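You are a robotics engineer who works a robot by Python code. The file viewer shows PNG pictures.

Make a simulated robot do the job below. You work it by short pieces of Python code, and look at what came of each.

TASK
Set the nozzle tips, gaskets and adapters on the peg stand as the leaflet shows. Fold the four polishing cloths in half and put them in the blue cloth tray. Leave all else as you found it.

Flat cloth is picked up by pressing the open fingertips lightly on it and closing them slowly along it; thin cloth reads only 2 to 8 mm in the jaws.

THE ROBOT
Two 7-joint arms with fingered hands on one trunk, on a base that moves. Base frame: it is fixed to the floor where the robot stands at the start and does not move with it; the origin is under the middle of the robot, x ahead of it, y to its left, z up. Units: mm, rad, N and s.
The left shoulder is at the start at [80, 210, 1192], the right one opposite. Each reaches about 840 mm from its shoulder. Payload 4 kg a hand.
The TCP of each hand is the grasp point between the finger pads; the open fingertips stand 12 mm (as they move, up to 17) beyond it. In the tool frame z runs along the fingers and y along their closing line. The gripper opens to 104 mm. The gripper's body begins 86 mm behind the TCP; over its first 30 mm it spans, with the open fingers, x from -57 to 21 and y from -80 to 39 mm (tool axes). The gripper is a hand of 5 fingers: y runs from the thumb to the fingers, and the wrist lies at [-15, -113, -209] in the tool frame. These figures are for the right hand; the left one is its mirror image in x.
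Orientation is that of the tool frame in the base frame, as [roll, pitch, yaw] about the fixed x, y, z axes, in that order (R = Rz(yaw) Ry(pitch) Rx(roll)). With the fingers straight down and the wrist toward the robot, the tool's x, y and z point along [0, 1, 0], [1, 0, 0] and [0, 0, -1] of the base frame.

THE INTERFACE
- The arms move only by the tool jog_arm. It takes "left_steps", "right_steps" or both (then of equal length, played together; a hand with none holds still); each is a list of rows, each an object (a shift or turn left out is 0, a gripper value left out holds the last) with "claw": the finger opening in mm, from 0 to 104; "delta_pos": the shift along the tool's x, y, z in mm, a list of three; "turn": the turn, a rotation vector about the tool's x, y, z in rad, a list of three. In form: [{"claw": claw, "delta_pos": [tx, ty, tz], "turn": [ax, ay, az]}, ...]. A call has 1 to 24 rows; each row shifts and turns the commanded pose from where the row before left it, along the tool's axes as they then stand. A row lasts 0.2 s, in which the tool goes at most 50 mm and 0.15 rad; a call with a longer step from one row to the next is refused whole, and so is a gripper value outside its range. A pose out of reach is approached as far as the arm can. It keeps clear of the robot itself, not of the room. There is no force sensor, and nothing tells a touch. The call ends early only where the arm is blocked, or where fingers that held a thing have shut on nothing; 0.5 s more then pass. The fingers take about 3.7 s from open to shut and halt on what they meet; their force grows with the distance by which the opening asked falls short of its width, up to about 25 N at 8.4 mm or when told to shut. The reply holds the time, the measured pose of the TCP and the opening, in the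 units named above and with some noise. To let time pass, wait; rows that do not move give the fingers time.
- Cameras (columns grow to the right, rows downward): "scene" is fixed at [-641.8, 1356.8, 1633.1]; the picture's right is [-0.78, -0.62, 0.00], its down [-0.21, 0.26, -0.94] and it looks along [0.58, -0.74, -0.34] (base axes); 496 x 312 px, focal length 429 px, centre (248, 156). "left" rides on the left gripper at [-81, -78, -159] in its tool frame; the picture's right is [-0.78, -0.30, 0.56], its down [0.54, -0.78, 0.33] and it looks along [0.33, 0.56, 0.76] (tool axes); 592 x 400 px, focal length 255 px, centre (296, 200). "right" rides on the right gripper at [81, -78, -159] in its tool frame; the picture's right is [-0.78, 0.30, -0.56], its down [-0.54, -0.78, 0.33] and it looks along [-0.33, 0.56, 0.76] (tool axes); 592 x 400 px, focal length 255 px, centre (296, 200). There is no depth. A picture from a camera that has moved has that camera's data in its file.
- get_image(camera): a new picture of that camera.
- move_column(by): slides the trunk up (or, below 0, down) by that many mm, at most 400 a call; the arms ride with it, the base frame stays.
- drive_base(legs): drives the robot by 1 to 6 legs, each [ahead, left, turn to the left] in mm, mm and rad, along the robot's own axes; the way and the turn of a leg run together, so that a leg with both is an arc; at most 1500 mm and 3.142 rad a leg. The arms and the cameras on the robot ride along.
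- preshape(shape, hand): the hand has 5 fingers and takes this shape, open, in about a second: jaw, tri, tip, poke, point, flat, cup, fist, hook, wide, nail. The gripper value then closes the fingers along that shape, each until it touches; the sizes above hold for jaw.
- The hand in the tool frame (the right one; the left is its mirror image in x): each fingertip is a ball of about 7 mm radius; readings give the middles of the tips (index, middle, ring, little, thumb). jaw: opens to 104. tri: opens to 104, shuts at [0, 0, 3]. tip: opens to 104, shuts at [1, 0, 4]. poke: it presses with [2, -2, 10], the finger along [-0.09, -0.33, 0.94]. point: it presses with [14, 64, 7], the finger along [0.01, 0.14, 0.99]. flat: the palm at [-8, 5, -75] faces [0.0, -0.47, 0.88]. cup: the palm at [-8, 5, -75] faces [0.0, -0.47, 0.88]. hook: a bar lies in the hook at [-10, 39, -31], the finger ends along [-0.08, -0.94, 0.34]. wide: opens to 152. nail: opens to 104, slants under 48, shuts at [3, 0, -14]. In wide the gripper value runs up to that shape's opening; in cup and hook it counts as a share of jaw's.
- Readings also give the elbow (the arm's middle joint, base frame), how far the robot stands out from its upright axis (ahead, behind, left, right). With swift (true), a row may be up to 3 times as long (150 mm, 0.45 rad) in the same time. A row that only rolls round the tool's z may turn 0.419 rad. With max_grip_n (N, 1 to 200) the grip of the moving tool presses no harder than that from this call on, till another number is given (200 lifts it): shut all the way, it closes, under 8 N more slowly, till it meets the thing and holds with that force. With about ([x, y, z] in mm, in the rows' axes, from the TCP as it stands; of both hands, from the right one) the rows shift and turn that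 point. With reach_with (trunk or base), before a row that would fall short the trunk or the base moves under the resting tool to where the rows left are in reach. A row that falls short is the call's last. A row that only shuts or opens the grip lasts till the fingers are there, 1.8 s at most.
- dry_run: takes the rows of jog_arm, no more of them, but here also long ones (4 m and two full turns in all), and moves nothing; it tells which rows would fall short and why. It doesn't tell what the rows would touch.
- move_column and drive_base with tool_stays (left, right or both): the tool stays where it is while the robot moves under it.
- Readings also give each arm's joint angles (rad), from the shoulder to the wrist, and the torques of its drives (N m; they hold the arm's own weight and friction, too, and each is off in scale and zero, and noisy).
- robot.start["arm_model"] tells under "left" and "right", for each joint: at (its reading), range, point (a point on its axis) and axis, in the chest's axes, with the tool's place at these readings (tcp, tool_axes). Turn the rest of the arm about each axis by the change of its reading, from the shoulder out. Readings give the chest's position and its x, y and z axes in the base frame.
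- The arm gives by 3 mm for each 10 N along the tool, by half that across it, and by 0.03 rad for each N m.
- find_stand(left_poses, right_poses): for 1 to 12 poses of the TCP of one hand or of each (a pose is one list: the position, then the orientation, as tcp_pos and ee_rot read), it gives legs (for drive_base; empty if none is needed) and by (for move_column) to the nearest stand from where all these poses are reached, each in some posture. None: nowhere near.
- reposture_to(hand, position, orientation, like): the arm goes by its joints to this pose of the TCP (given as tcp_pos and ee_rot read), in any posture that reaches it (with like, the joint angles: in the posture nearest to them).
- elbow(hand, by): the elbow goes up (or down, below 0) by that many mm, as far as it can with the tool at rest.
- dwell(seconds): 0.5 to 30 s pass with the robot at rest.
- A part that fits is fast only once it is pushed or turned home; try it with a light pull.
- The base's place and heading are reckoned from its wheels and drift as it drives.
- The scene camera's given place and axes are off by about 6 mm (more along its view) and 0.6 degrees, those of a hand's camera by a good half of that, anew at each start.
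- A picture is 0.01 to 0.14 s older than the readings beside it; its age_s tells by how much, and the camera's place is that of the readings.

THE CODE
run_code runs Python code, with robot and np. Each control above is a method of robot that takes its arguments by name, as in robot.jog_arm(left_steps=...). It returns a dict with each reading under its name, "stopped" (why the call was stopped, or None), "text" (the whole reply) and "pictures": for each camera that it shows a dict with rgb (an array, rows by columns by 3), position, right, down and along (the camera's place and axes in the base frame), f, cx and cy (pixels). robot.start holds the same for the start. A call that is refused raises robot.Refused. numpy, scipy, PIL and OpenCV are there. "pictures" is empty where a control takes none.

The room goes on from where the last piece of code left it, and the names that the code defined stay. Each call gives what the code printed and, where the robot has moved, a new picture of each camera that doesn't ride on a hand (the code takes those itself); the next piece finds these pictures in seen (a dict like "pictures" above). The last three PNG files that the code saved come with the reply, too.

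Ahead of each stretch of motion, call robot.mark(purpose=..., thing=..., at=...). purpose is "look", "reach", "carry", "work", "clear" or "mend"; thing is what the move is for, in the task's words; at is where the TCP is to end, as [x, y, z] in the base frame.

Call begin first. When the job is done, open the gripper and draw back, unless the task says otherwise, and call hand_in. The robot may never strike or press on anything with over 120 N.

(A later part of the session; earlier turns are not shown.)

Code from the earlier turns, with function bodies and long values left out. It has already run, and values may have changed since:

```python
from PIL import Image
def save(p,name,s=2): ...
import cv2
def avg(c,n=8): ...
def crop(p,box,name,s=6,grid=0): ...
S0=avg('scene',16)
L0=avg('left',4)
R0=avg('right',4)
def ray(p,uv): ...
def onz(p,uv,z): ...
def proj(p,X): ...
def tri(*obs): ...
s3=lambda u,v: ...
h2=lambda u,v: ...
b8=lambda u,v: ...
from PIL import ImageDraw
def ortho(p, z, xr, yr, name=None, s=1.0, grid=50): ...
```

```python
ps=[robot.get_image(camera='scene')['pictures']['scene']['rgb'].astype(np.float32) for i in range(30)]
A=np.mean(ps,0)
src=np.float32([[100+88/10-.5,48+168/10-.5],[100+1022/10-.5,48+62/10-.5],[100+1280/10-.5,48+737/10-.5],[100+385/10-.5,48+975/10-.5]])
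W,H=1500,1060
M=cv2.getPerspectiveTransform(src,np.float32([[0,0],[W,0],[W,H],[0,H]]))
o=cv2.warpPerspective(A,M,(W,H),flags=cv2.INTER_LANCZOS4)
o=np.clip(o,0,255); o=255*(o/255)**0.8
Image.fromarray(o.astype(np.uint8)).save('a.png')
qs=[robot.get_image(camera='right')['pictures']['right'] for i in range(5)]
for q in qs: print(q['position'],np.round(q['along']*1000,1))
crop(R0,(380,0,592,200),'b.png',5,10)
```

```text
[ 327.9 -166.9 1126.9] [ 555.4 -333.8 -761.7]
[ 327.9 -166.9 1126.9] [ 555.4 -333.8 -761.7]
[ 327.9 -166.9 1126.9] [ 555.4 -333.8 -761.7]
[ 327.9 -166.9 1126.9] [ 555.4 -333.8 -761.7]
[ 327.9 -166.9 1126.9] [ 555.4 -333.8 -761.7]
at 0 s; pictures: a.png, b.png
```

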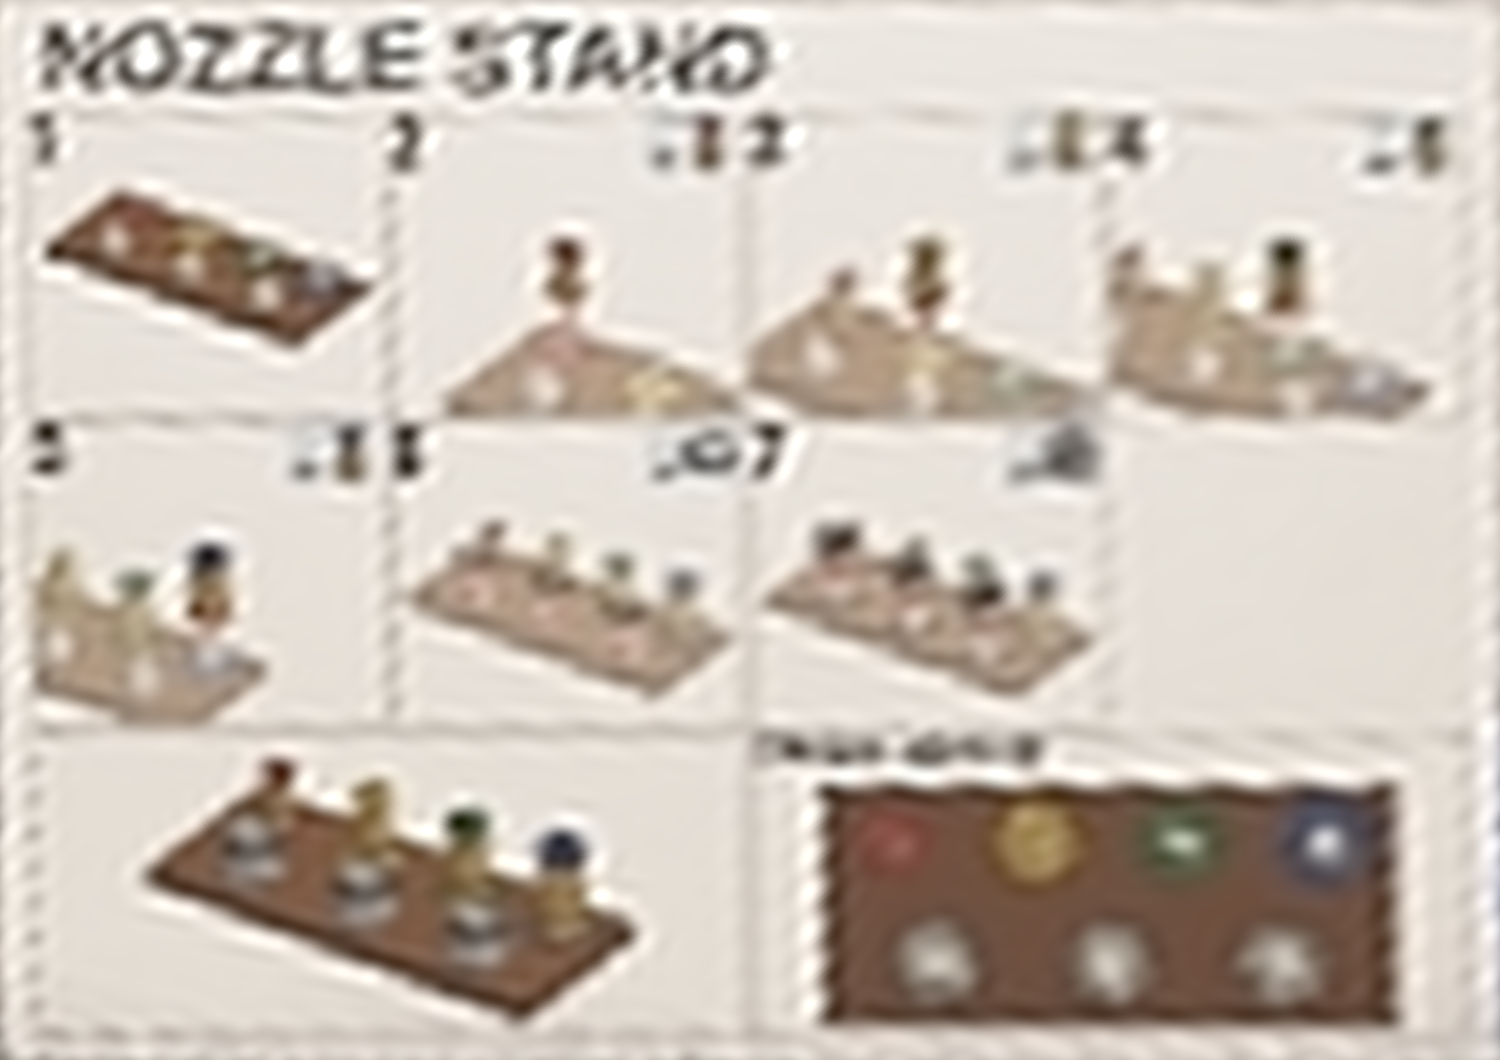

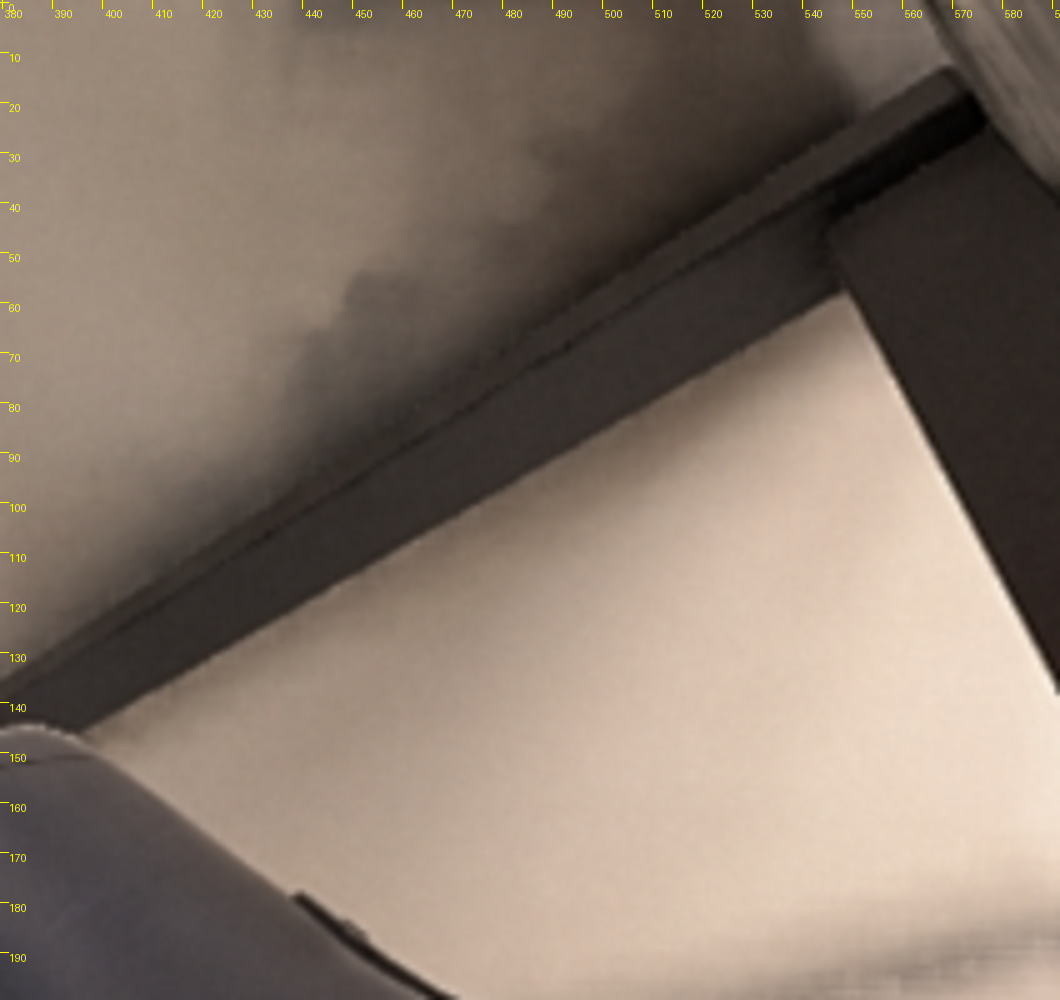

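```python
from scipy.spatial.transform import Rotation as Rot
c5=lambda u,v:np.array([380+u/5-.5,v/5-.5])
for nm,uv in [('brk bottom',c5(847,290)),('brk bottom near',c5(1060,695)),('leg top inner',c5(948,65)),('brk top',c5(985,130)),('brk top near',c5(1060,198)),('shelf rear',c5(925,0)),('leg low',c5(0,683))]:
    o,d=ray(R0,uv); print(nm,d,[ (o+d*(x-o[0])/d[0]).round(0).tolist() for x in (420,500,650,680)])
# scene: right leg
for uv in [(251.5,126),(256,126),(251,171)]:
    o,d=ray(S0,np.array(uv)); print(uv,[ (o+d*(x-o[0])/d[0]).round(0).tolist() for x in (660,680,700)])
crop(S0,(90,120,170,175),'a.png',14,10)
for nm,uv in [('L',h2(160,0)),('L2',h2(0,295)),('leg',h2(325,0)),('leg',h2(400,0))]:
    o,d=ray(L0,uv); print(nm,d,[ (o+d*(x-o[0])/d[0]).round(0).tolist() for x in (460,600,750)])
```

```text
brk bottom [ 0.85 -0.53 -0.02] [[420.0, -224.0, 1125.0], [500.0, -274.0, 1124.0], [650.0, -367.0, 1121.0], [680.0, -386.0, 1120.0]]
brk bottom near [ 0.7  -0.71 -0.02] [[420.0, -260.0, 1124.0], [500.0, -341.0, 1121.0], [650.0, -492.0, 1116.0], [680.0, -523.0, 1115.0]]
leg top inner [ 0.88 -0.47  0.05] [[420.0, -216.0, 1132.0], [500.0, -258.0, 1136.0], [650.0, -338.0, 1144.0], [680.0, -354.0, 1146.0]]
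brk top [ 0.87 -0.5   0.05] [[420.0, -220.0, 1132.0], [500.0, -266.0, 1136.0], [650.0, -353.0, 1145.0], [680.0, -370.0, 1146.0]]
brk top near [ 0.84 -0.54  0.06] [[420.0, -226.0, 1133.0], [500.0, -277.0, 1138.0], [650.0, -373.0, 1148.0], [680.0, -392.0, 1150.0]]
shelf rear [ 0.9  -0.44  0.05] [[420.0, -212.0, 1132.0], [500.0, -251.0, 1137.0], [650.0, -325.0, 1145.0], [680.0, -339.0, 1147.0]]
leg low [ 0.78 -0.42 -0.46] [[420.0, -216.0, 1073.0], [500.0, -259.0, 1026.0], [650.0, -339.0, 938.0], [680.0, -355.0, 921.0]]
(251.5, 126) [[660.0, -321.0, 1039.0], [680.0, -347.0, 1030.0], [700.0, -372.0, 1021.0]]
(256, 126) [[660.0, -359.0, 1031.0], [680.0, -385.0, 1021.0], [700.0, -412.0, 1012.0]]
(251, 171) [[660.0, -318.0, 792.0], [680.0, -343.0, 779.0], [700.0, -369.0, 766.0]]
L [ 0.93  0.37 -0.02] [[460.0, 420.0, 1126.0], [600.0, 477.0, 1123.0], [750.0, 538.0, 1120.0]]
L2 [ 0.69  0.73 -0.03] [[460.0, 461.0, 1124.0], [600.0, 609.0, 1118.0], [750.0, 769.0, 1111.0]]
leg [ 0.96  0.23 -0.15] [[460.0, 410.0, 1117.0], [600.0, 444.0, 1095.0], [750.0, 481.0, 1071.0]]
leg [ 0.96  0.16 -0.22] [[460.0, 405.0, 1113.0], [600.0, 428.0, 1081.0], [750.0, 452.0, 1047.0]]
at 0 s; pictures: a.png
```

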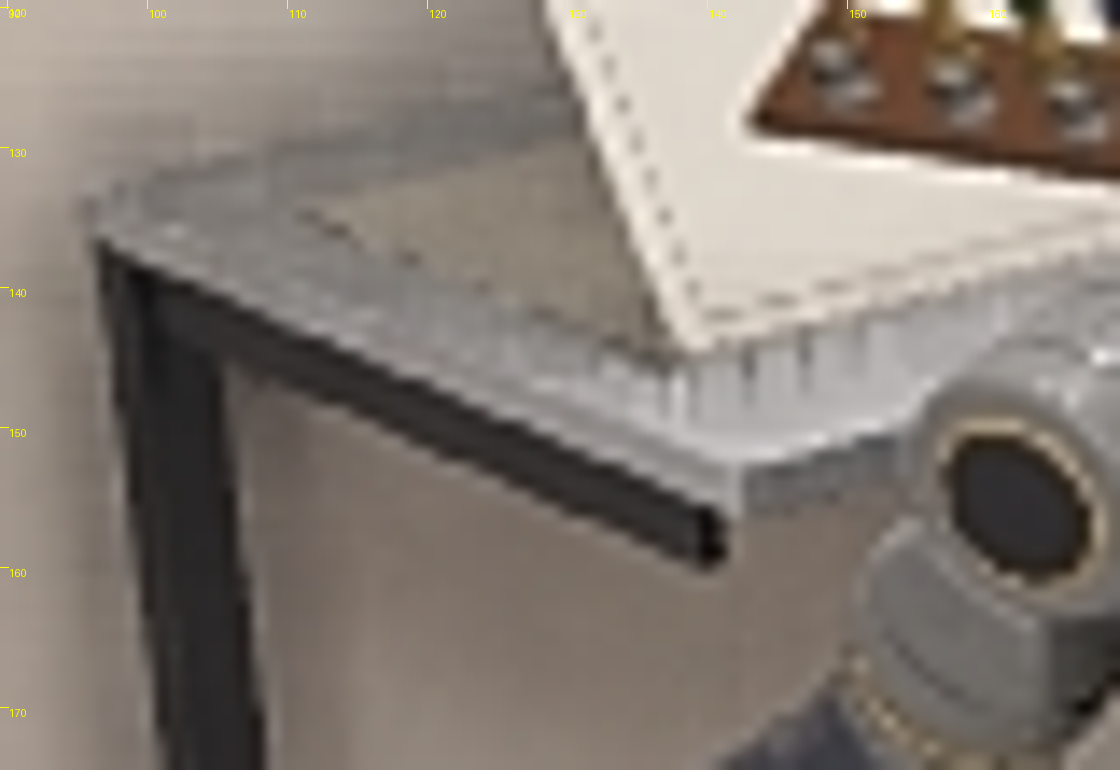

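```python
from scipy.interpolate import CubicSpline, PchipInterpolator
from scipy.spatial.transform import Slerp
R_DOWN=np.array([[0,1,0],[1,0,0],[0,0,-1.]])
def Rd(yaw=0,pitch=0,roll=0):
    # yaw about base z (deg); pitch>0: fingers point forward; roll about base x
    return (Rot.from_euler('z',yaw,degrees=True)*Rot.from_euler('y',-pitch,degrees=True)*Rot.from_euler('x',roll,degrees=True)).as_matrix()@R_DOWN
last=dict(robot.start)
def meas(h,r=None):
    r=r or last
    return np.array(r[h+'_tcp_pos'],float),Rot.from_euler('xyz',r[h+'_ee_rot']).as_matrix()
CMD={h:meas(h) for h in ('left','right')}
CLAW={'left':104,'right':104}
def upd(r,show=('left','right')):
    global last
    last={**last,**r}
    for h in show:
        p,R=meas(h); e=Rot.from_matrix(R@CMD[h][1].T).as_rotvec()
        print(h,'tcp',p,'err',p-CMD[h][0],'roterr(mrad)',(e*1000).round(0),'grip',last[h+'_grip_width'],'elbow',last[h+'_elbow'])
    print('t',r.get('time_s'),'stopped',r.get('stopped'),'chest',last['chest position'])
def path(h,wps,n=None,speed=170,ease=True,start=None):
    # wps: list of (pos,R or None); smooth curve through them -> list of poses
    p0,R0=start or CMD[h]
    Ps=[p0];Rs=[R0]
    for w in wps:
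        Ps.append(np.array(w[0],float)); Rs.append(w[1] if len(w)>1 and w[1] is not None else Rs[-1])
    Ps=np.array(Ps)
    d=[max(np.linalg.norm(Ps[i+1]-Ps[i]),330*Rot.from_matrix(Rs[i+1]@Rs[i].T).magnitude(),1e-3) for i in range(len(Ps)-1)]
    s=np.r_[0,np.cumsum(d)]
    f=PchipInterpolator(s,Ps); sl=Slerp(s,Rot.from_matrix(Rs))
    if n is None: n=max(2,int(np.ceil(s[-1]/speed/0.2))+1)
    t=np.arange(1,n+1)/n
    if ease:
        a=min(0.35,2.5/n); tt=np.linspace(0,1,1001); v=np.minimum(1,np.minimum(tt,1-tt)/a+0.12); c=np.r_[0,np.cumsum((v[1:]+v[:-1])/2)]; t=np.interp(t,tt,c/c[-1])
    u=np.clip(t*s[-1],0,s[-1])
    return [(f(x),sl(x).as_matrix()) for x in u]
def rows(h,poses,claw=None,start=None):
    p,R=start or CMD[h]; out=[]
    for i,(q,Q) in enumerate(poses):
        row={'delta_pos':(R.T@(q-p)).round(3).tolist(),'turn':Rot.from_matrix(R.T@Q).as_rotvec().round(5).tolist()}
        c=claw[i] if isinstance(claw,(list,np.ndarray)) else claw
        if c is not None: row['claw']=float(c)
        out.append(row); p,R=q,Q
    return out
def play(L=None,Rr=None,cl=None,cr=None,**kw):
    a={}
    if L is not None: a['left_steps']=rows('left',L,cl)
    if Rr is not None: a['right_steps']=rows('right',Rr,cr)
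    r=robot.jog_arm(**a,**kw)
    if L is not None: CMD['left']=L[-1]
    if Rr is not None: CMD['right']=Rr[-1]
    upd(r,[h for h,x in (('left',L),('right',Rr)) if x is not None])
    if r['stopped']: print(r['text'])
    return r
def go(h,wps,claw=None,n=None,speed=170,**kw):
    ps=path(h,wps,n,speed)
    return play(ps,None,claw,None,**kw) if h=='left' else play(None,ps,None,claw,**kw)
def dry(h,wps,n=None):
    r=robot.dry_run(**{h+'_steps':rows(h,path(h,wps,n))}); print(r['text']); return r
r=dry('right',[((435,-215,890),Rd()),((581,-137,865),Rd()),((581,-137,815),Rd())]); print(r.keys())
for tgt in [(660,-118,815),(503,42,825),(273,-258,815),(275,-45,785),(417,20,795),(632,68,805)]:
    print(tgt); dry('right',[((435,-215,890),Rd()),(tgt,Rd())],n=20)
for tgt in [(290,152,815),(215,155,805),(483,-152,825),(632,68,805)]:
    print('L',tgt); dry('left',[((400,400,890),Rd()),(tgt,Rd())],n=20)
```

```text
every row is in reach
right fingertips at the last pose, as now bent (base frame): [[638.0, -132.0, 813.0], [639.0, -149.0, 812.0], [639.0, -166.0, 816.0], [637.0, -181.0, 835.0], [521.0, -138.0, 814.0]]
dict_keys(['stopped', 'text', 'every row is in reach', 'right fingertips at the last pose, as now bent (base frame)', 'pictures'])
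(660, -118, 815)
every row is in reach
right fingertips at the last pose, as now bent (base frame): [[717.0, -112.0, 813.0], [718.0, -129.0, 812.0], [718.0, -146.0, 816.0], [716.0, -161.0, 835.0], [600.0, -118.0, 813.0]]
(503, 42, 825)
every row is in reach
right fingertips at the last pose, as now bent (base frame): [[560.0, 47.0, 823.0], [561.0, 30.0, 822.0], [561.0, 13.0, 826.0], [559.0, -2.0, 845.0], [443.0, 41.0, 824.0]]
(273, -258, 815)
every row is in reach
right fingertips at the last pose, as now bent (base frame): [[330.0, -252.0, 812.0], [331.0, -269.0, 811.0], [331.0, -286.0, 815.0], [329.0, -301.0, 834.0], [213.0, -258.0, 813.0]]
(275, -45, 785)
every row is in reach
right fingertips at the last pose, as now bent (base frame): [[332.0, -39.0, 782.0], [333.0, -56.0, 781.0], [333.0, -73.0, 785.0], [331.0, -88.0, 804.0], [215.0, -45.0, 783.0]]
(417, 20, 795)
every row is in reach
right fingertips at the last pose, as now bent (base frame): [[474.0, 26.0, 793.0], [475.0, 9.0, 792.0], [475.0, -8.0, 796.0], [473.0, -23.0, 815.0], [357.0, 20.0, 793.0]]
(632, 68, 805)
every row is in reach
right fingertips at the last pose, as now bent (base frame): [[689.0, 74.0, 803.0], [690.0, 57.0, 802.0], [690.0, 40.0, 806.0], [688.0, 25.0, 825.0], [572.0, 68.0, 803.0]]
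L (290, 152, 815)
every row is in reach
left fingertips at the last pose, as now bent (base frame): [[347.0, 146.0, 812.0], [348.0, 163.0, 811.0], [349.0, 180.0, 815.0], [346.0, 195.0, 834.0], [230.0, 152.0, 813.0]]
L (215, 155, 805)
every row is in reach
left fingertips at the last pose, as now bent (base frame): [[272.0, 149.0, 802.0], [273.0, 166.0, 801.0], [274.0, 183.0, 805.0], [271.0, 198.0, 824.0], [155.0, 155.0, 803.0]]
L (483, -152, 825)
every row is in reach
left fingertips at the last pose, as now bent (base frame): [[540.0, -158.0, 822.0], [541.0, -141.0, 821.0], [542.0, -124.0, 825.0], [539.0, -109.0, 844.0], [423.0, -152.0, 823.0]]
L (632, 68, 805)
every row is in reach
left fingertips at the last pose, as now bent (base frame): [[689.0, 62.0, 802.0], [690.0, 79.0, 801.0], [691.0, 96.0, 805.0], [688.0, 111.0, 824.0], [572.0, 68.0, 803.0]]
at 0 s; pictures: scene
```

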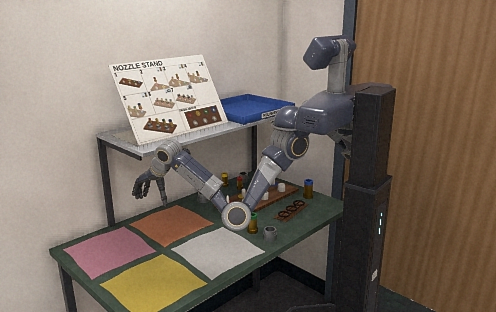

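```python
robot.mark(purpose='reach',thing='red nozzle tip',at=[581,-137,815])
r=robot.preshape(shape='tri',hand='right'); upd(r,['right']); print(r['right_fingertips'])
r=go('right',[((425,-215,895),Rd()),((500,-170,868),Rd()),((578,-137,860),Rd())],claw=60)
print(r['right_fingertips'],r['right_joint angles'])
R1=avg('right',3); save(R1,'a.png',2)
```

```text
right tcp [ 407.  -248.7  968.1] err [ 0.2 -0.3 -0.4] roterr(mrad) [-2. -0.  0.] grip 102.1 elbow [126.0, -420.0, 982.0]
t 0.9 stopped None chest [2.2, 0.5, 1191.9]
[[9.5, 58.6, 3.3], [-9.3, 58.9, 3.8], [-25.1, -6.6, -53.9], [-37.1, -9.0, -54.7], [0.1, -59.2, 1.4]]
right tcp [ 577.2 -137.6  860.2] err [-0.8 -0.6  0.2] roterr(mrad) [-4.  2.  2.] grip 59.2 elbow [250.0, -350.0, 987.0]
t 3.9 stopped None chest [2.9, 0.9, 1191.7]
[[8.6, 36.6, 4.4], [-9.4, 37.0, 3.8], [-25.4, -6.2, -56.0], [-35.5, -8.0, -62.3], [0.1, -38.3, 2.9]] [0.604, 0.845, -1.22, 1.534, 0.391, -1.306, 0.705]
at 4 s; pictures: scene, a.png
```

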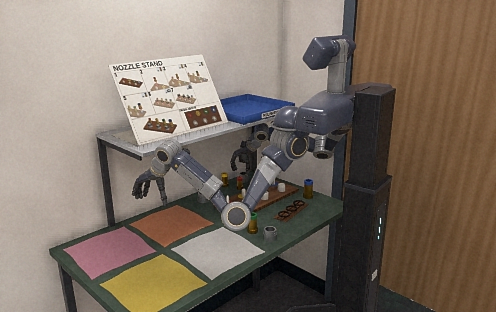

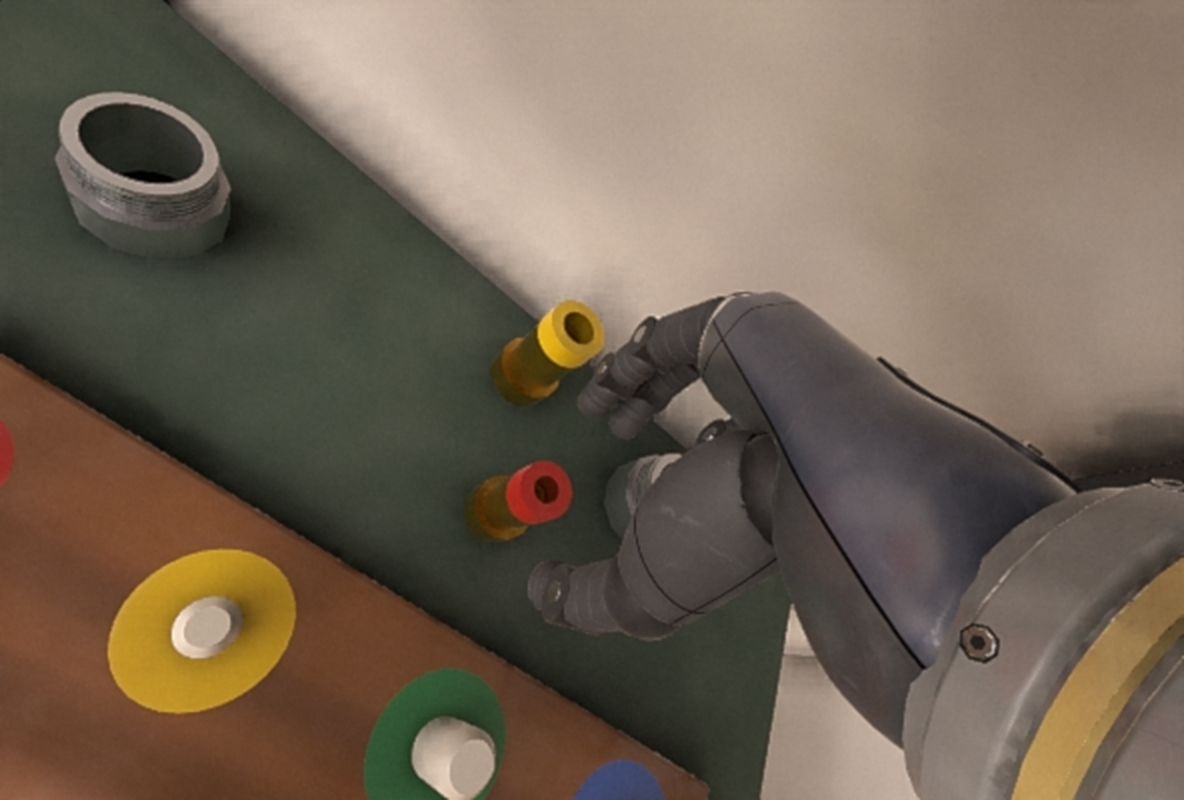

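```python
from scipy.optimize import least_squares
from scipy.ndimage import map_coordinates, gaussian_filter
CAL={'right':np.zeros(6),'left':np.zeros(6)}   # rot (cam frame), trans (cam frame)
def cam(p,h,extra=None,cal=None):
    c=CAL[h] if cal is None else cal
    B=np.stack([p['right'],p['down'],p['along']],1); U,_,Vt=np.linalg.svd(B); B=U@Vt
    pos=p['position']+B@c[3:]; B=B@Rot.from_rotvec(c[:3]).as_matrix()
    if extra is not None:
        B=Rot.from_rotvec(extra[:3]).as_matrix()@B; pos=pos+extra[3:]
    q=dict(p); q.update(position=pos,right=B[:,0],down=B[:,1],along=B[:,2],cx=295.5,cy=199.5); return q
def backp(p,uv,z):
    uv=np.atleast_2d(uv)
    d=p['along']+np.outer((uv[:,0]-p['cx'])/p['f'],p['right'])+np.outer((uv[:,1]-p['cy'])/p['f'],p['down'])
    return p['position']+d*((z-p['position'][2])/d[:,2])[:,None]
def circ(c,n=72,a0=0,a1=360):
    a=np.radians(np.linspace(a0,a1,n,endpoint=False)); return np.stack([c[0]+c[3]*np.cos(a),c[1]+c[3]*np.sin(a),np.full(n,c[2])],1),a
def edges(p,c,w=2.5,n=72,arc=(0,360),thr=4,sign=0):
    X,a=circ(c,n,*arc); uv=proj(p,X)
    T=proj(p,X+0.05*np.stack([-np.sin(a),np.cos(a),0*a],1))-uv; N=np.stack([T[:,1],-T[:,0]],1); N/=np.linalg.norm(N,axis=1)[:,None]
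    out=proj(p,X+0.05*np.stack([np.cos(a),np.sin(a),0*a],1))-uv; N*=np.sign((N*out).sum(1))[:,None]
    im=p['rgb'].astype(np.float32); s=np.arange(-w-1,w+1.01,0.1); pts=[]
    for k in range(n):
        Q=uv[k]+s[:,None]*N[k]
        if Q.min()<1 or Q[:,0].max()>im.shape[1]-2 or Q[:,1].max()>im.shape[0]-2: continue
        v=np.stack([map_coordinates(im[...,j],[Q[:,1],Q[:,0]],order=1) for j in range(3)],1)
        v=gaussian_filter(v,(5,0),mode='nearest'); g=np.gradient(v,axis=0)*10
        m=np.linalg.norm(g,axis=1) if sign==0 else sign*g.sum(1)/1.73
        mm=m[10:-10]; i=np.argmax(mm)
        if mm[i]<thr or i==0 or i==len(mm)-1: continue
        pts.append(Q[10+i])
    return np.array(pts).reshape(-1,2)
def cres(p,pts,c):
    X=backp(p,pts,c[2]); d=X[:,:2]-c[:2]; r=np.linalg.norm(d,axis=1); u=d/r[:,None]
    Y=np.c_[c[:2]+u*c[3],np.full(len(r),c[2])]; A=proj(p,Y); T=proj(p,Y+0.05*np.c_[-u[:,1],u[:,0],0*r])-A
    T/=np.linalg.norm(T,axis=1)[:,None]; e=pts-A
    return e[:,0]*T[:,1]-e[:,1]*T[:,0]
def fit1(p,c,ws=(4,2.5,1.5),fixr=False,**kw):
    c=np.array(c,float)
    for w in ws:
        pts=edges(p,c,w,**kw)
        if len(pts)<8: return c,pts,9
        f=lambda x:cres(p,pts,np.array([x[0],x[1],c[2],c[3] if fixr else x[2]]))
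        s=least_squares(f,[c[0],c[1],c[3]],loss='cauchy',f_scale=0.3); c=np.array([s.x[0],s.x[1],c[2],c[3] if fixr else s.x[2]])
    e=cres(p,pts,c); k=np.abs(e)<0.7
    return c,pts[k],np.sqrt(np.mean(e[k]**2))
def overlay(p,cs,name,box=None,s=3,pts=None,marks=None,gam=0.75):
    box=box or (0,0,p['rgb'].shape[1],p['rgb'].shape[0]); box=tuple(int(b) for b in box)
    im=Image.fromarray((255*(p['rgb']/255.)**gam).astype(np.uint8)).crop(box); im=im.resize((im.width*s,im.height*s),Image.BICUBIC); d=ImageDraw.Draw(im)
    T=lambda uv:((np.asarray(uv)-box[:2]+.5)*s)
    for c in cs:
        for u in T(proj(p,circ(c,48)[0])): d.point(tuple(u),fill=(0,255,255)); d.point((u[0]+1,u[1]),fill=(0,255,255))
    if pts is not None:
        for u in T(pts): d.point(tuple(u),fill=(255,0,255))
    if marks is not None:
        for u in T(proj(p,np.array(marks))): d.line([u[0]-5,u[1],u[0]+5,u[1]],fill=(0,255,0)); d.line([u[0],u[1]-5,u[0],u[1]+5],fill=(0,255,0))
    im.save(name)
c0,c1=cam(R0,'right'),cam(R1,'right')
for n,a,b in [('ytop',(457.5,155.5),(579,327)),('rtop',(430,239.5),(546,489)),('ypeg',(222,250),(207,623)),('gpeg',(373,360),(472,767)),('adL',(183,13),(141,143)),('board',(549,463),(711,790))]:
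    print(n,tri((c0,h2(*a)),(c1,h2(*b))))
```

```text
ytop (array([ 665.8, -116.5,  830.4]), [[1.0, -0.8], [-1.6, 1.2]])
rtop (array([ 587. , -137.3,  820.6]), [[0.5, -0.2], [-0.7, 0.4]])
ypeg (array([496. , -53.2, 810. ]), [[0.9, 0.2], [-1.8, 0.3]])
gpeg (array([ 484.6, -153.9,  813.6]), [[0.2, -0.0], [-0.3, 0.2]])
adL (array([631.9,  66.5, 804.5]), [[0.5, 0.3], [-0.9, -0.4]])
board (array([ 505.8, -304.1,  781.3]), [[0.7, -0.4], [-1.0, 0.7]])
at 4 s; pictures: none, as the robot has not moved
```

```python
C={ 'dR':[503,42,781,23],'dY':[493,-55,781,26],'dG':[483,-153,781,28.5],'dB':[473,-251,781,31],
    'tRi':[587,-137,821,5.6],'tYi':[665.8,-116.5,830,9],'aLi':[632,66.5,804.5,18],'aLo':[632,66.5,804.5,23],'aRi':[632,-222,804.5,18],
    'pY':[496,-53,811,5.5],'pG':[484.6,-154,813,8.5],'fM':[404,-96,811,15],'fR':[392,-211,811,15]}
C={k:np.array(v,float) for k,v in C.items()}
IM={'R0':(R0,'right'),'R1':(R1,'right')}; EX={}; OBS={}
def icam(k): return cam(IM[k][0],IM[k][1],EX.get(k))
def observe(k,names,ws=(4,2.5,1.5),**kw):
    p=icam(k); cs=[];P=[]
    for n in names:
        c,pts,e=fit1(p,C[n],ws,**kw); print(k,n,c,len(pts),round(e,2))
        if e<1: OBS[(k,n)]=pts; cs.append(c); P.append(pts)
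    return cs,np.vstack(P)
cs,P=observe('R0',['dR','dY','dG','dB','tRi','tYi','aLi','aRi'],ws=(2.5,1.5)); overlay(icam('R0'),cs,'a.png',(0,0,300,300),4,P)
cs,P=observe('R1',['dY','dG','dB','tRi','tYi','aLi','aLo'],ws=(2.5,1.5)); overlay(icam('R1'),cs,'b.png',(0,30,370,400),3,P)
```

```text
R0 dR [503.46  42.59 781.    23.24] 59 0.22
R0 dY [493.18 -55.47 781.    26.33] 68 0.15
R0 dG [ 482.68 -153.68  781.     28.38] 62 0.23
R0 dB [ 472.27 -252.4   781.     31.45] 66 0.17
R0 tRi [ 585.89 -137.66  821.      5.78] 72 0.1
R0 tYi [ 666.01 -118.33  830.      8.85] 72 0.11
R0 aLi [629.73  64.62 804.5   18.07] 48 0.11
R0 aRi [ 633.69 -225.96  804.5    18.04] 72 0.09
R1 dY [495.71 -55.06 781.    26.2 ] 72 0.14
R1 dG [ 484.79 -153.44  781.     28.67] 46 0.18
R1 dB [ 473.96 -252.62  781.     31.73] 22 0.12
R1 tRi [ 587.35 -138.06  821.      6.16] 72 0.12
R1 tYi [ 668.24 -118.01  830.      9.02] 72 0.09
R1 aLi [632.72  65.2  804.5   18.1 ] 72 0.17
R1 aLo [632.75  65.21 804.5   22.93] 69 0.2
at 4 s; pictures: a.png, b.png
```

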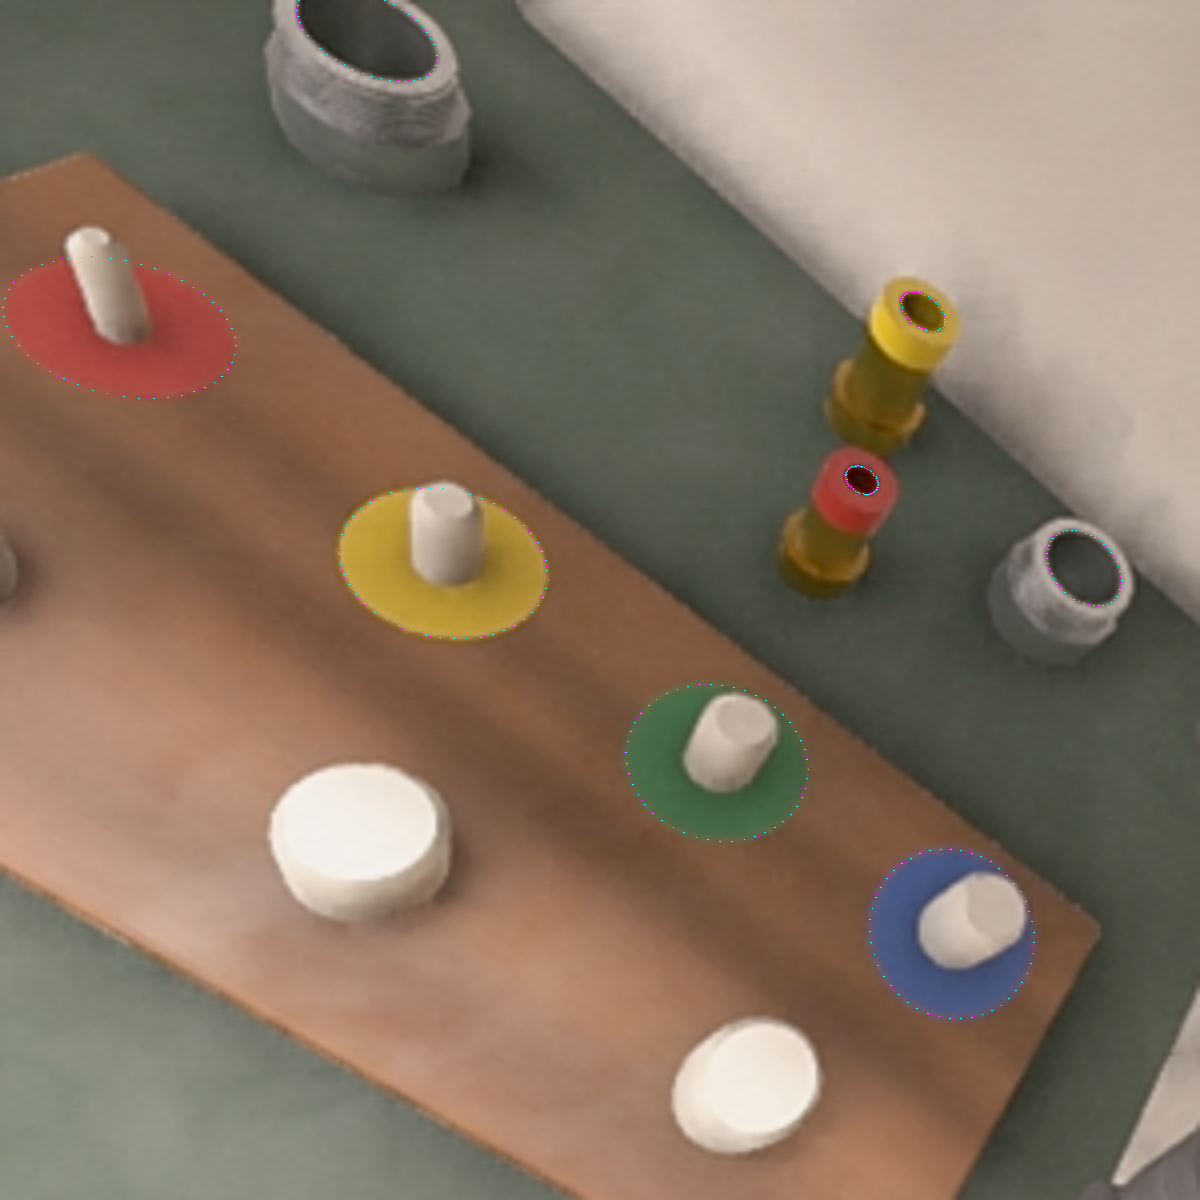

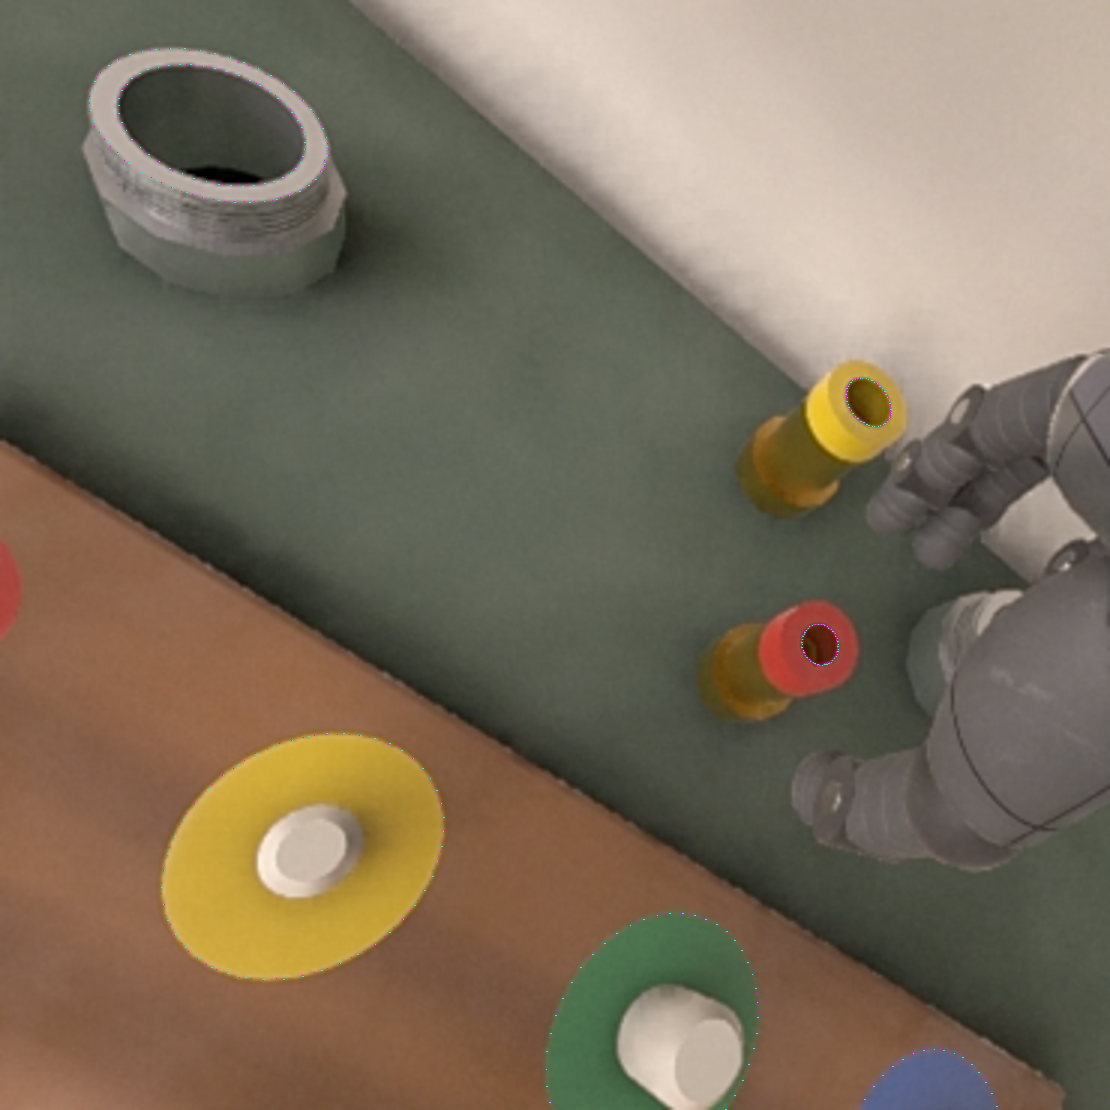

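```python
TIE=[]   # (a,b,components,sigma)
def bundle(verbose=True):
    names=sorted({n for k,n in OBS}); ims=sorted({k for k,n in OBS}); hs=['right','left']
    def unpack(x):
        cal={h:x[6*i:6*i+6] for i,h in enumerate(hs)}; o=12
        ex={k:x[o+6*i:o+6*i+6] for i,k in enumerate(ims)}; o+=6*len(ims)
        cc={n:x[o+4*i:o+4*i+4] for i,n in enumerate(names)}
        return cal,ex,cc
    x0=np.concatenate([CAL[h] for h in hs]+[EX.get(k,np.zeros(6)) for k in ims]+[C[n] for n in names])
    def f(x,parts=False):
        cal,ex,cc=unpack(x); cams={k:cam(IM[k][0],IM[k][1],ex[k],cal[IM[k][1]]) for k in ims}; out=[]; info={}
        for (k,n),pts in OBS.items():
            e=cres(cams[k],pts[::2],cc[n]); info[(k,n)]=np.sqrt(np.mean(e**2)); out.append(e/0.2*np.sqrt(8/len(e)))
        if parts: return info
        for h in hs: out.append(cal[h]/np.r_[[0.006]*3,[2.5]*3])
        for k in ims: out.append(ex[k]/np.r_[[0.002]*3,[0.5]*3])
        for n in names: out.append((cc[n]-C[n])/30)
        for a,b,comp,sg in TIE:
            if a in cc and b in cc: out.append((cc[a][comp]-cc[b][comp])/sg)
        for (h,pt,uv,p) in FT:
            q=cam(p,h,None,cal[h]); out.append((proj(q,pt)-uv)/1.0)
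        return np.concatenate(out)
    s=least_squares(f,x0,x_scale='jac'); cal,ex,cc=unpack(s.x)
    CAL.update({h:cal[h].copy() for h in hs}); EX.update({k:v.copy() for k,v in ex.items()}); C.update({n:v.copy() for n,v in cc.items()})
    if verbose:
        for h in hs: print(h,'cal mrad',CAL[h][:3]*1000,'mm',CAL[h][3:])
        for k in ims[-4:]: print(k,EX[k][:3]*1000,EX[k][3:])
        for n in names: print(n,C[n])
        print('worst',sorted([(round(v,2),k) for k,v in f(s.x,True).items()])[-4:])
FT=[]
for a in ['dR','dG','dB']: TIE.append((a,'dY',[2],0.1))
TIE+= [('aLi','aLo',[0,1,2],0.1),('aLi','aRi',[2],0.2)]
bundle()
def tips_world(h,r=None):
    r=r or last; p,R=meas(h,r); return p+np.array(r[h+'_fingertips'])@R.T
p=cam(R1,'right'); TW=tips_world('right')
def ballov(p,TW,name,box,s=8):
    im=Image.fromarray((255*(p['rgb']/255.)**0.6).astype(np.uint8)).crop(box); im=im.resize((im.width*s,im.height*s),Image.BICUBIC); d=ImageDraw.Draw(im)
    for t in TW:
        u=(proj(p,t)-box[:2]+.5)*s; r=7*p['f']/((t-p['position'])@p['along'])*s
        d.ellipse([u[0]-r,u[1]-r,u[0]+r,u[1]+r],outline=(0,255,255))
    im.save(name)
ballov(p,TW,'a.png',(240,160,370,330))
```

```text
right cal mrad [ 2.08 -2.62  6.53] mm [ 0.07  0.13 -0.2 ]
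left cal mrad [0. 0. 0.] mm [-0. -0.  0.]
R0 [-0.54 -0.38 -0.49] [-0.   -0.12 -0.15]
R1 [1.24 0.12 0.17] [-0.01  0.12  0.16]
aLi [636.33  69.2  801.33  18.53]
aLo [636.34  69.22 801.34  23.49]
aRi [ 637.73 -226.    801.33   18.27]
dB [ 473.8  -251.68  778.57   31.72]
dG [ 484.85 -152.32  778.59   28.8 ]
dR [507.03  46.34 778.58  23.54]
dY [496.03 -53.14 778.58  26.51]
tRi [ 587.44 -136.8   820.82    6.06]
tYi [ 669.75 -117.53  828.63    9.04]
worst [(np.float64(0.18), ('R1', 'aLo')), (np.float64(0.2), ('R0', 'tRi')), (np.float64(0.21), ('R0', 'dG')), (np.float64(0.23), ('R0', 'dR'))]
at 4 s; pictures: a.png
```

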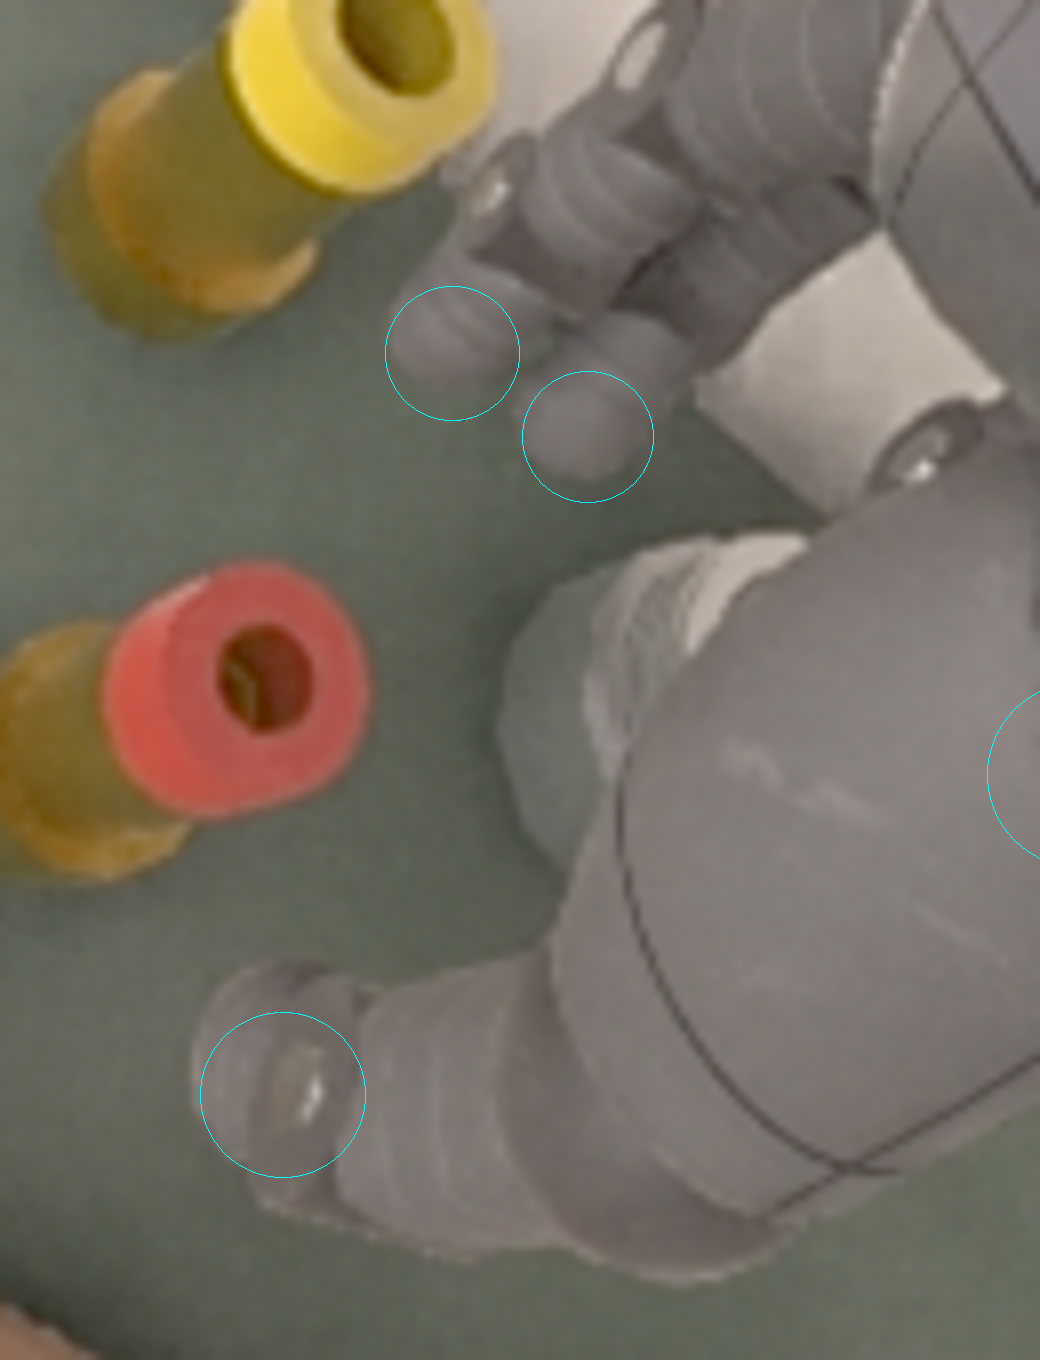

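```python
MOUNT={'right':(np.array([81,-78,-159.]),None),'left':(np.array([-81,-78,-159.]),None)}
def tool_of(p,h):
    # tool pose that belongs to a picture's told camera
    if MOUNT[h][1] is None:
        q={'right':R0,'left':L0}[h]; tp,TR=meas(h,robot.start)
        B=np.stack([q['right'],q['down'],q['along']],1)
        MOUNT[h]=(TR.T@(q['position']-tp),TR.T@B)
    B=np.stack([p['right'],p['down'],p['along']],1); TR=B@MOUNT[h][1].T
    return p['position']-TR@MOUNT[h][0],TR
print(tool_of(R1,'right'),meas('right'),MOUNT['right'])
tp,TR=tool_of(R1,'right')
FT=[('right',tp+TR@np.array([9,36.8,4.]),np.array([295.5,200.1]),R1),('right',tp+TR@np.array([-9.2,36.8,4.]),np.array([312.4,211.4]),R1)]
bundle()
x,y,z,_=C['tRi']; X,Y,Z,_=C['tYi']
overlay(icam('R1'),[[x,y,z,13],[x,y,z-12,13],[x,y,z-54,15.5],[x,y,z-44,15.5],[X,Y,Z,16],[X,Y,Z-12,16],[X,Y,Z-62,18.5]],'a.png',(220,140,320,280),8)
overlay(icam('R0'),[[x,y,z,13],[x,y,z-12,13],[x,y,z-54,15.5],[x,y,z-44,15.5],[X,Y,Z,16],[X,Y,Z-12,16],[X,Y,Z-62,18.5]],'b.png',(180,60,260,160),10,gam=.5)
```

```text
(array([ 577.03, -137.75,  860.35]), array([[-0.,  1., -0.],
       [ 1.,  0., -0.],
       [-0., -0., -1.]])) (array([ 577.2, -137.6,  860.2]), array([[-0.,  1., -0.],
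       [ 1.,  0., -0.],
       [-0., -0., -1.]])) (array([  81.36,  -78.97, -158.44]), array([[-0.78, -0.54, -0.33],
       [ 0.3 , -0.78,  0.56],
       [-0.56,  0.33,  0.76]]))
right cal mrad [ 1.22 -2.56  7.02] mm [ 0.5   2.42 -0.01]
left cal mrad [ 0. -0. -0.] mm [-0.  0. -0.]
R0 [-0.39 -0.45 -0.4 ] [-0.02 -0.09 -0.12]
R1 [1.23 0.01 0.21] [0.02 0.09 0.12]
aLi [634.85  67.42 800.58  18.53]
aLo [634.85  67.43 800.6   23.49]
aRi [ 635.98 -227.79  800.58   18.27]
dB [ 472.05 -253.35  777.86   31.72]
dG [ 483.18 -153.99  777.88   28.8 ]
dR [505.52  44.68 777.86  23.54]
dY [494.44 -54.81 777.86  26.52]
tRi [ 585.81 -138.56  820.06    6.06]
tYi [ 668.16 -119.35  827.84    9.04]
worst [(np.float64(0.18), ('R1', 'aLo')), (np.float64(0.2), ('R0', 'tRi')), (np.float64(0.21), ('R0', 'dG')), (np.float64(0.23), ('R0', 'dR'))]
at 4 s; pictures: a.png, b.png
```

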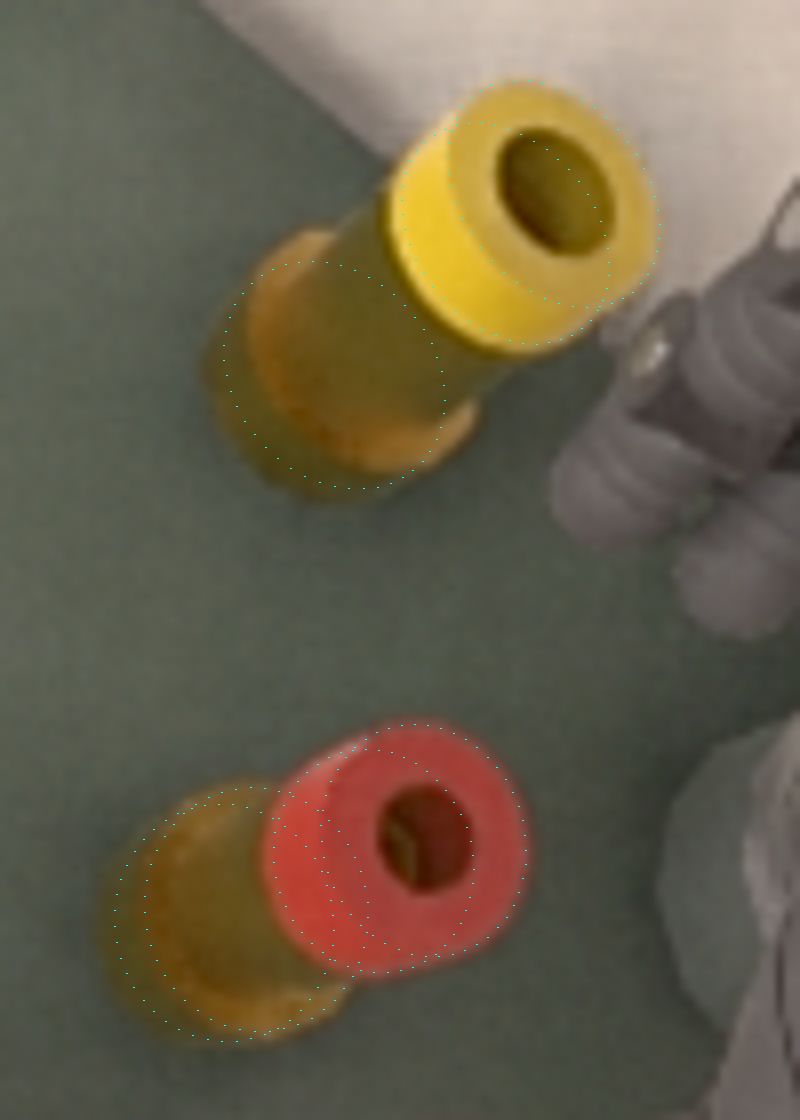

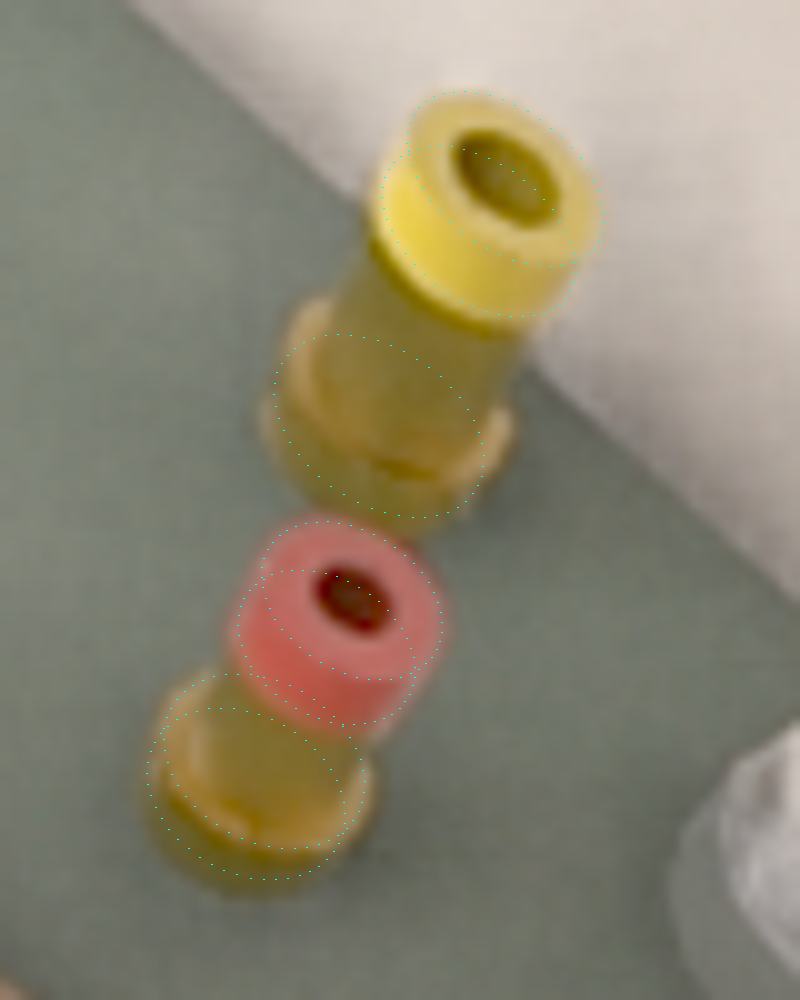

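```python
ERR={'right':np.array([-0.7,-0.5,0.]),'left':np.zeros(3)}
def A(h,p): return np.array(p,float)-ERR[h]
def shot(k,h,n=3):
    IM[k]=(avg(h,n),h); return IM[k][0]
g=np.array([C['tRi'][0]-1.0,C['tRi'][1],816.5])
robot.mark(purpose='reach',thing='red nozzle tip',at=g.tolist())
r=go('right',[(A('right',g+[0,0,22]),Rd()),(A('right',g),Rd())],claw=42,n=5)
shot('R2','right'); print(r['right_fingertips'])
cs,P=observe('R2',['tRi','tYi','aLi','aLo','dY'],ws=(3,1.5)); bundle()
overlay(icam('R2'),cs,'a.png',(0,30,400,400),3,P)
print(tool_of(IM['R2'][0],'right')[0])
```

```text
right tcp [ 584.7 -138.5  816.9] err [-0.81 -0.44  0.4 ] roterr(mrad) [-4.  2.  3.] grip 42.3 elbow [240.0, -342.0, 974.0]
t 5.3 stopped None chest [3.0, 0.9, 1191.7]
[[9.1, 28.0, 4.2], [-8.4, 27.7, 4.0], [-25.4, -6.2, -56.0], [-35.5, -8.0, -62.3], [0.5, -29.3, 2.6]]
R2 tRi [ 585.97 -138.75  820.06    6.21] 72 0.19
R2 tYi [ 668.3  -119.55  827.84    9.22] 72 0.1
R2 aLi [634.83  67.11 800.58  18.57] 65 0.11
R2 aLo [634.82  67.17 800.6   23.44] 44 0.15
R2 dY [494.53 -54.91 777.86  26.49] 72 0.14
right cal mrad [ 1.36 -3.21  6.8 ] mm [ 0.63  2.46 -0.  ]
left cal mrad [0. 0. 0.] mm [ 0. -0.  0.]
R0 [-0.95 -0.57 -0.53] [-0.01 -0.07 -0.09]
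R1 [ 0.82 -0.17  0.13] [0.   0.15 0.09]
R2 [1.03 0.34 0.25] [ 0.01 -0.09  0.  ]
aLi [634.84  67.46 800.47  18.57]
aLo [634.83  67.48 800.47  23.49]
aRi [ 636.1  -227.86  800.47   18.28]
dB [ 472.08 -253.49  777.8    31.73]
dG [ 483.18 -154.09  777.82   28.81]
dR [505.45  44.64 777.8   23.54]
dY [494.4  -54.86 777.8   26.52]
tRi [ 585.84 -138.61  820.05    6.13]
tYi [ 668.16 -119.37  827.82    9.12]
worst [(np.float64(0.21), ('R0', 'dG')), (np.float64(0.21), ('R2', 'tRi')), (np.float64(0.23), ('R0', 'dR')), (np.float64(0.23), ('R0', 'tRi'))]
[ 584.6  -138.57  816.94]
at 5 s; pictures: scene, a.png
```

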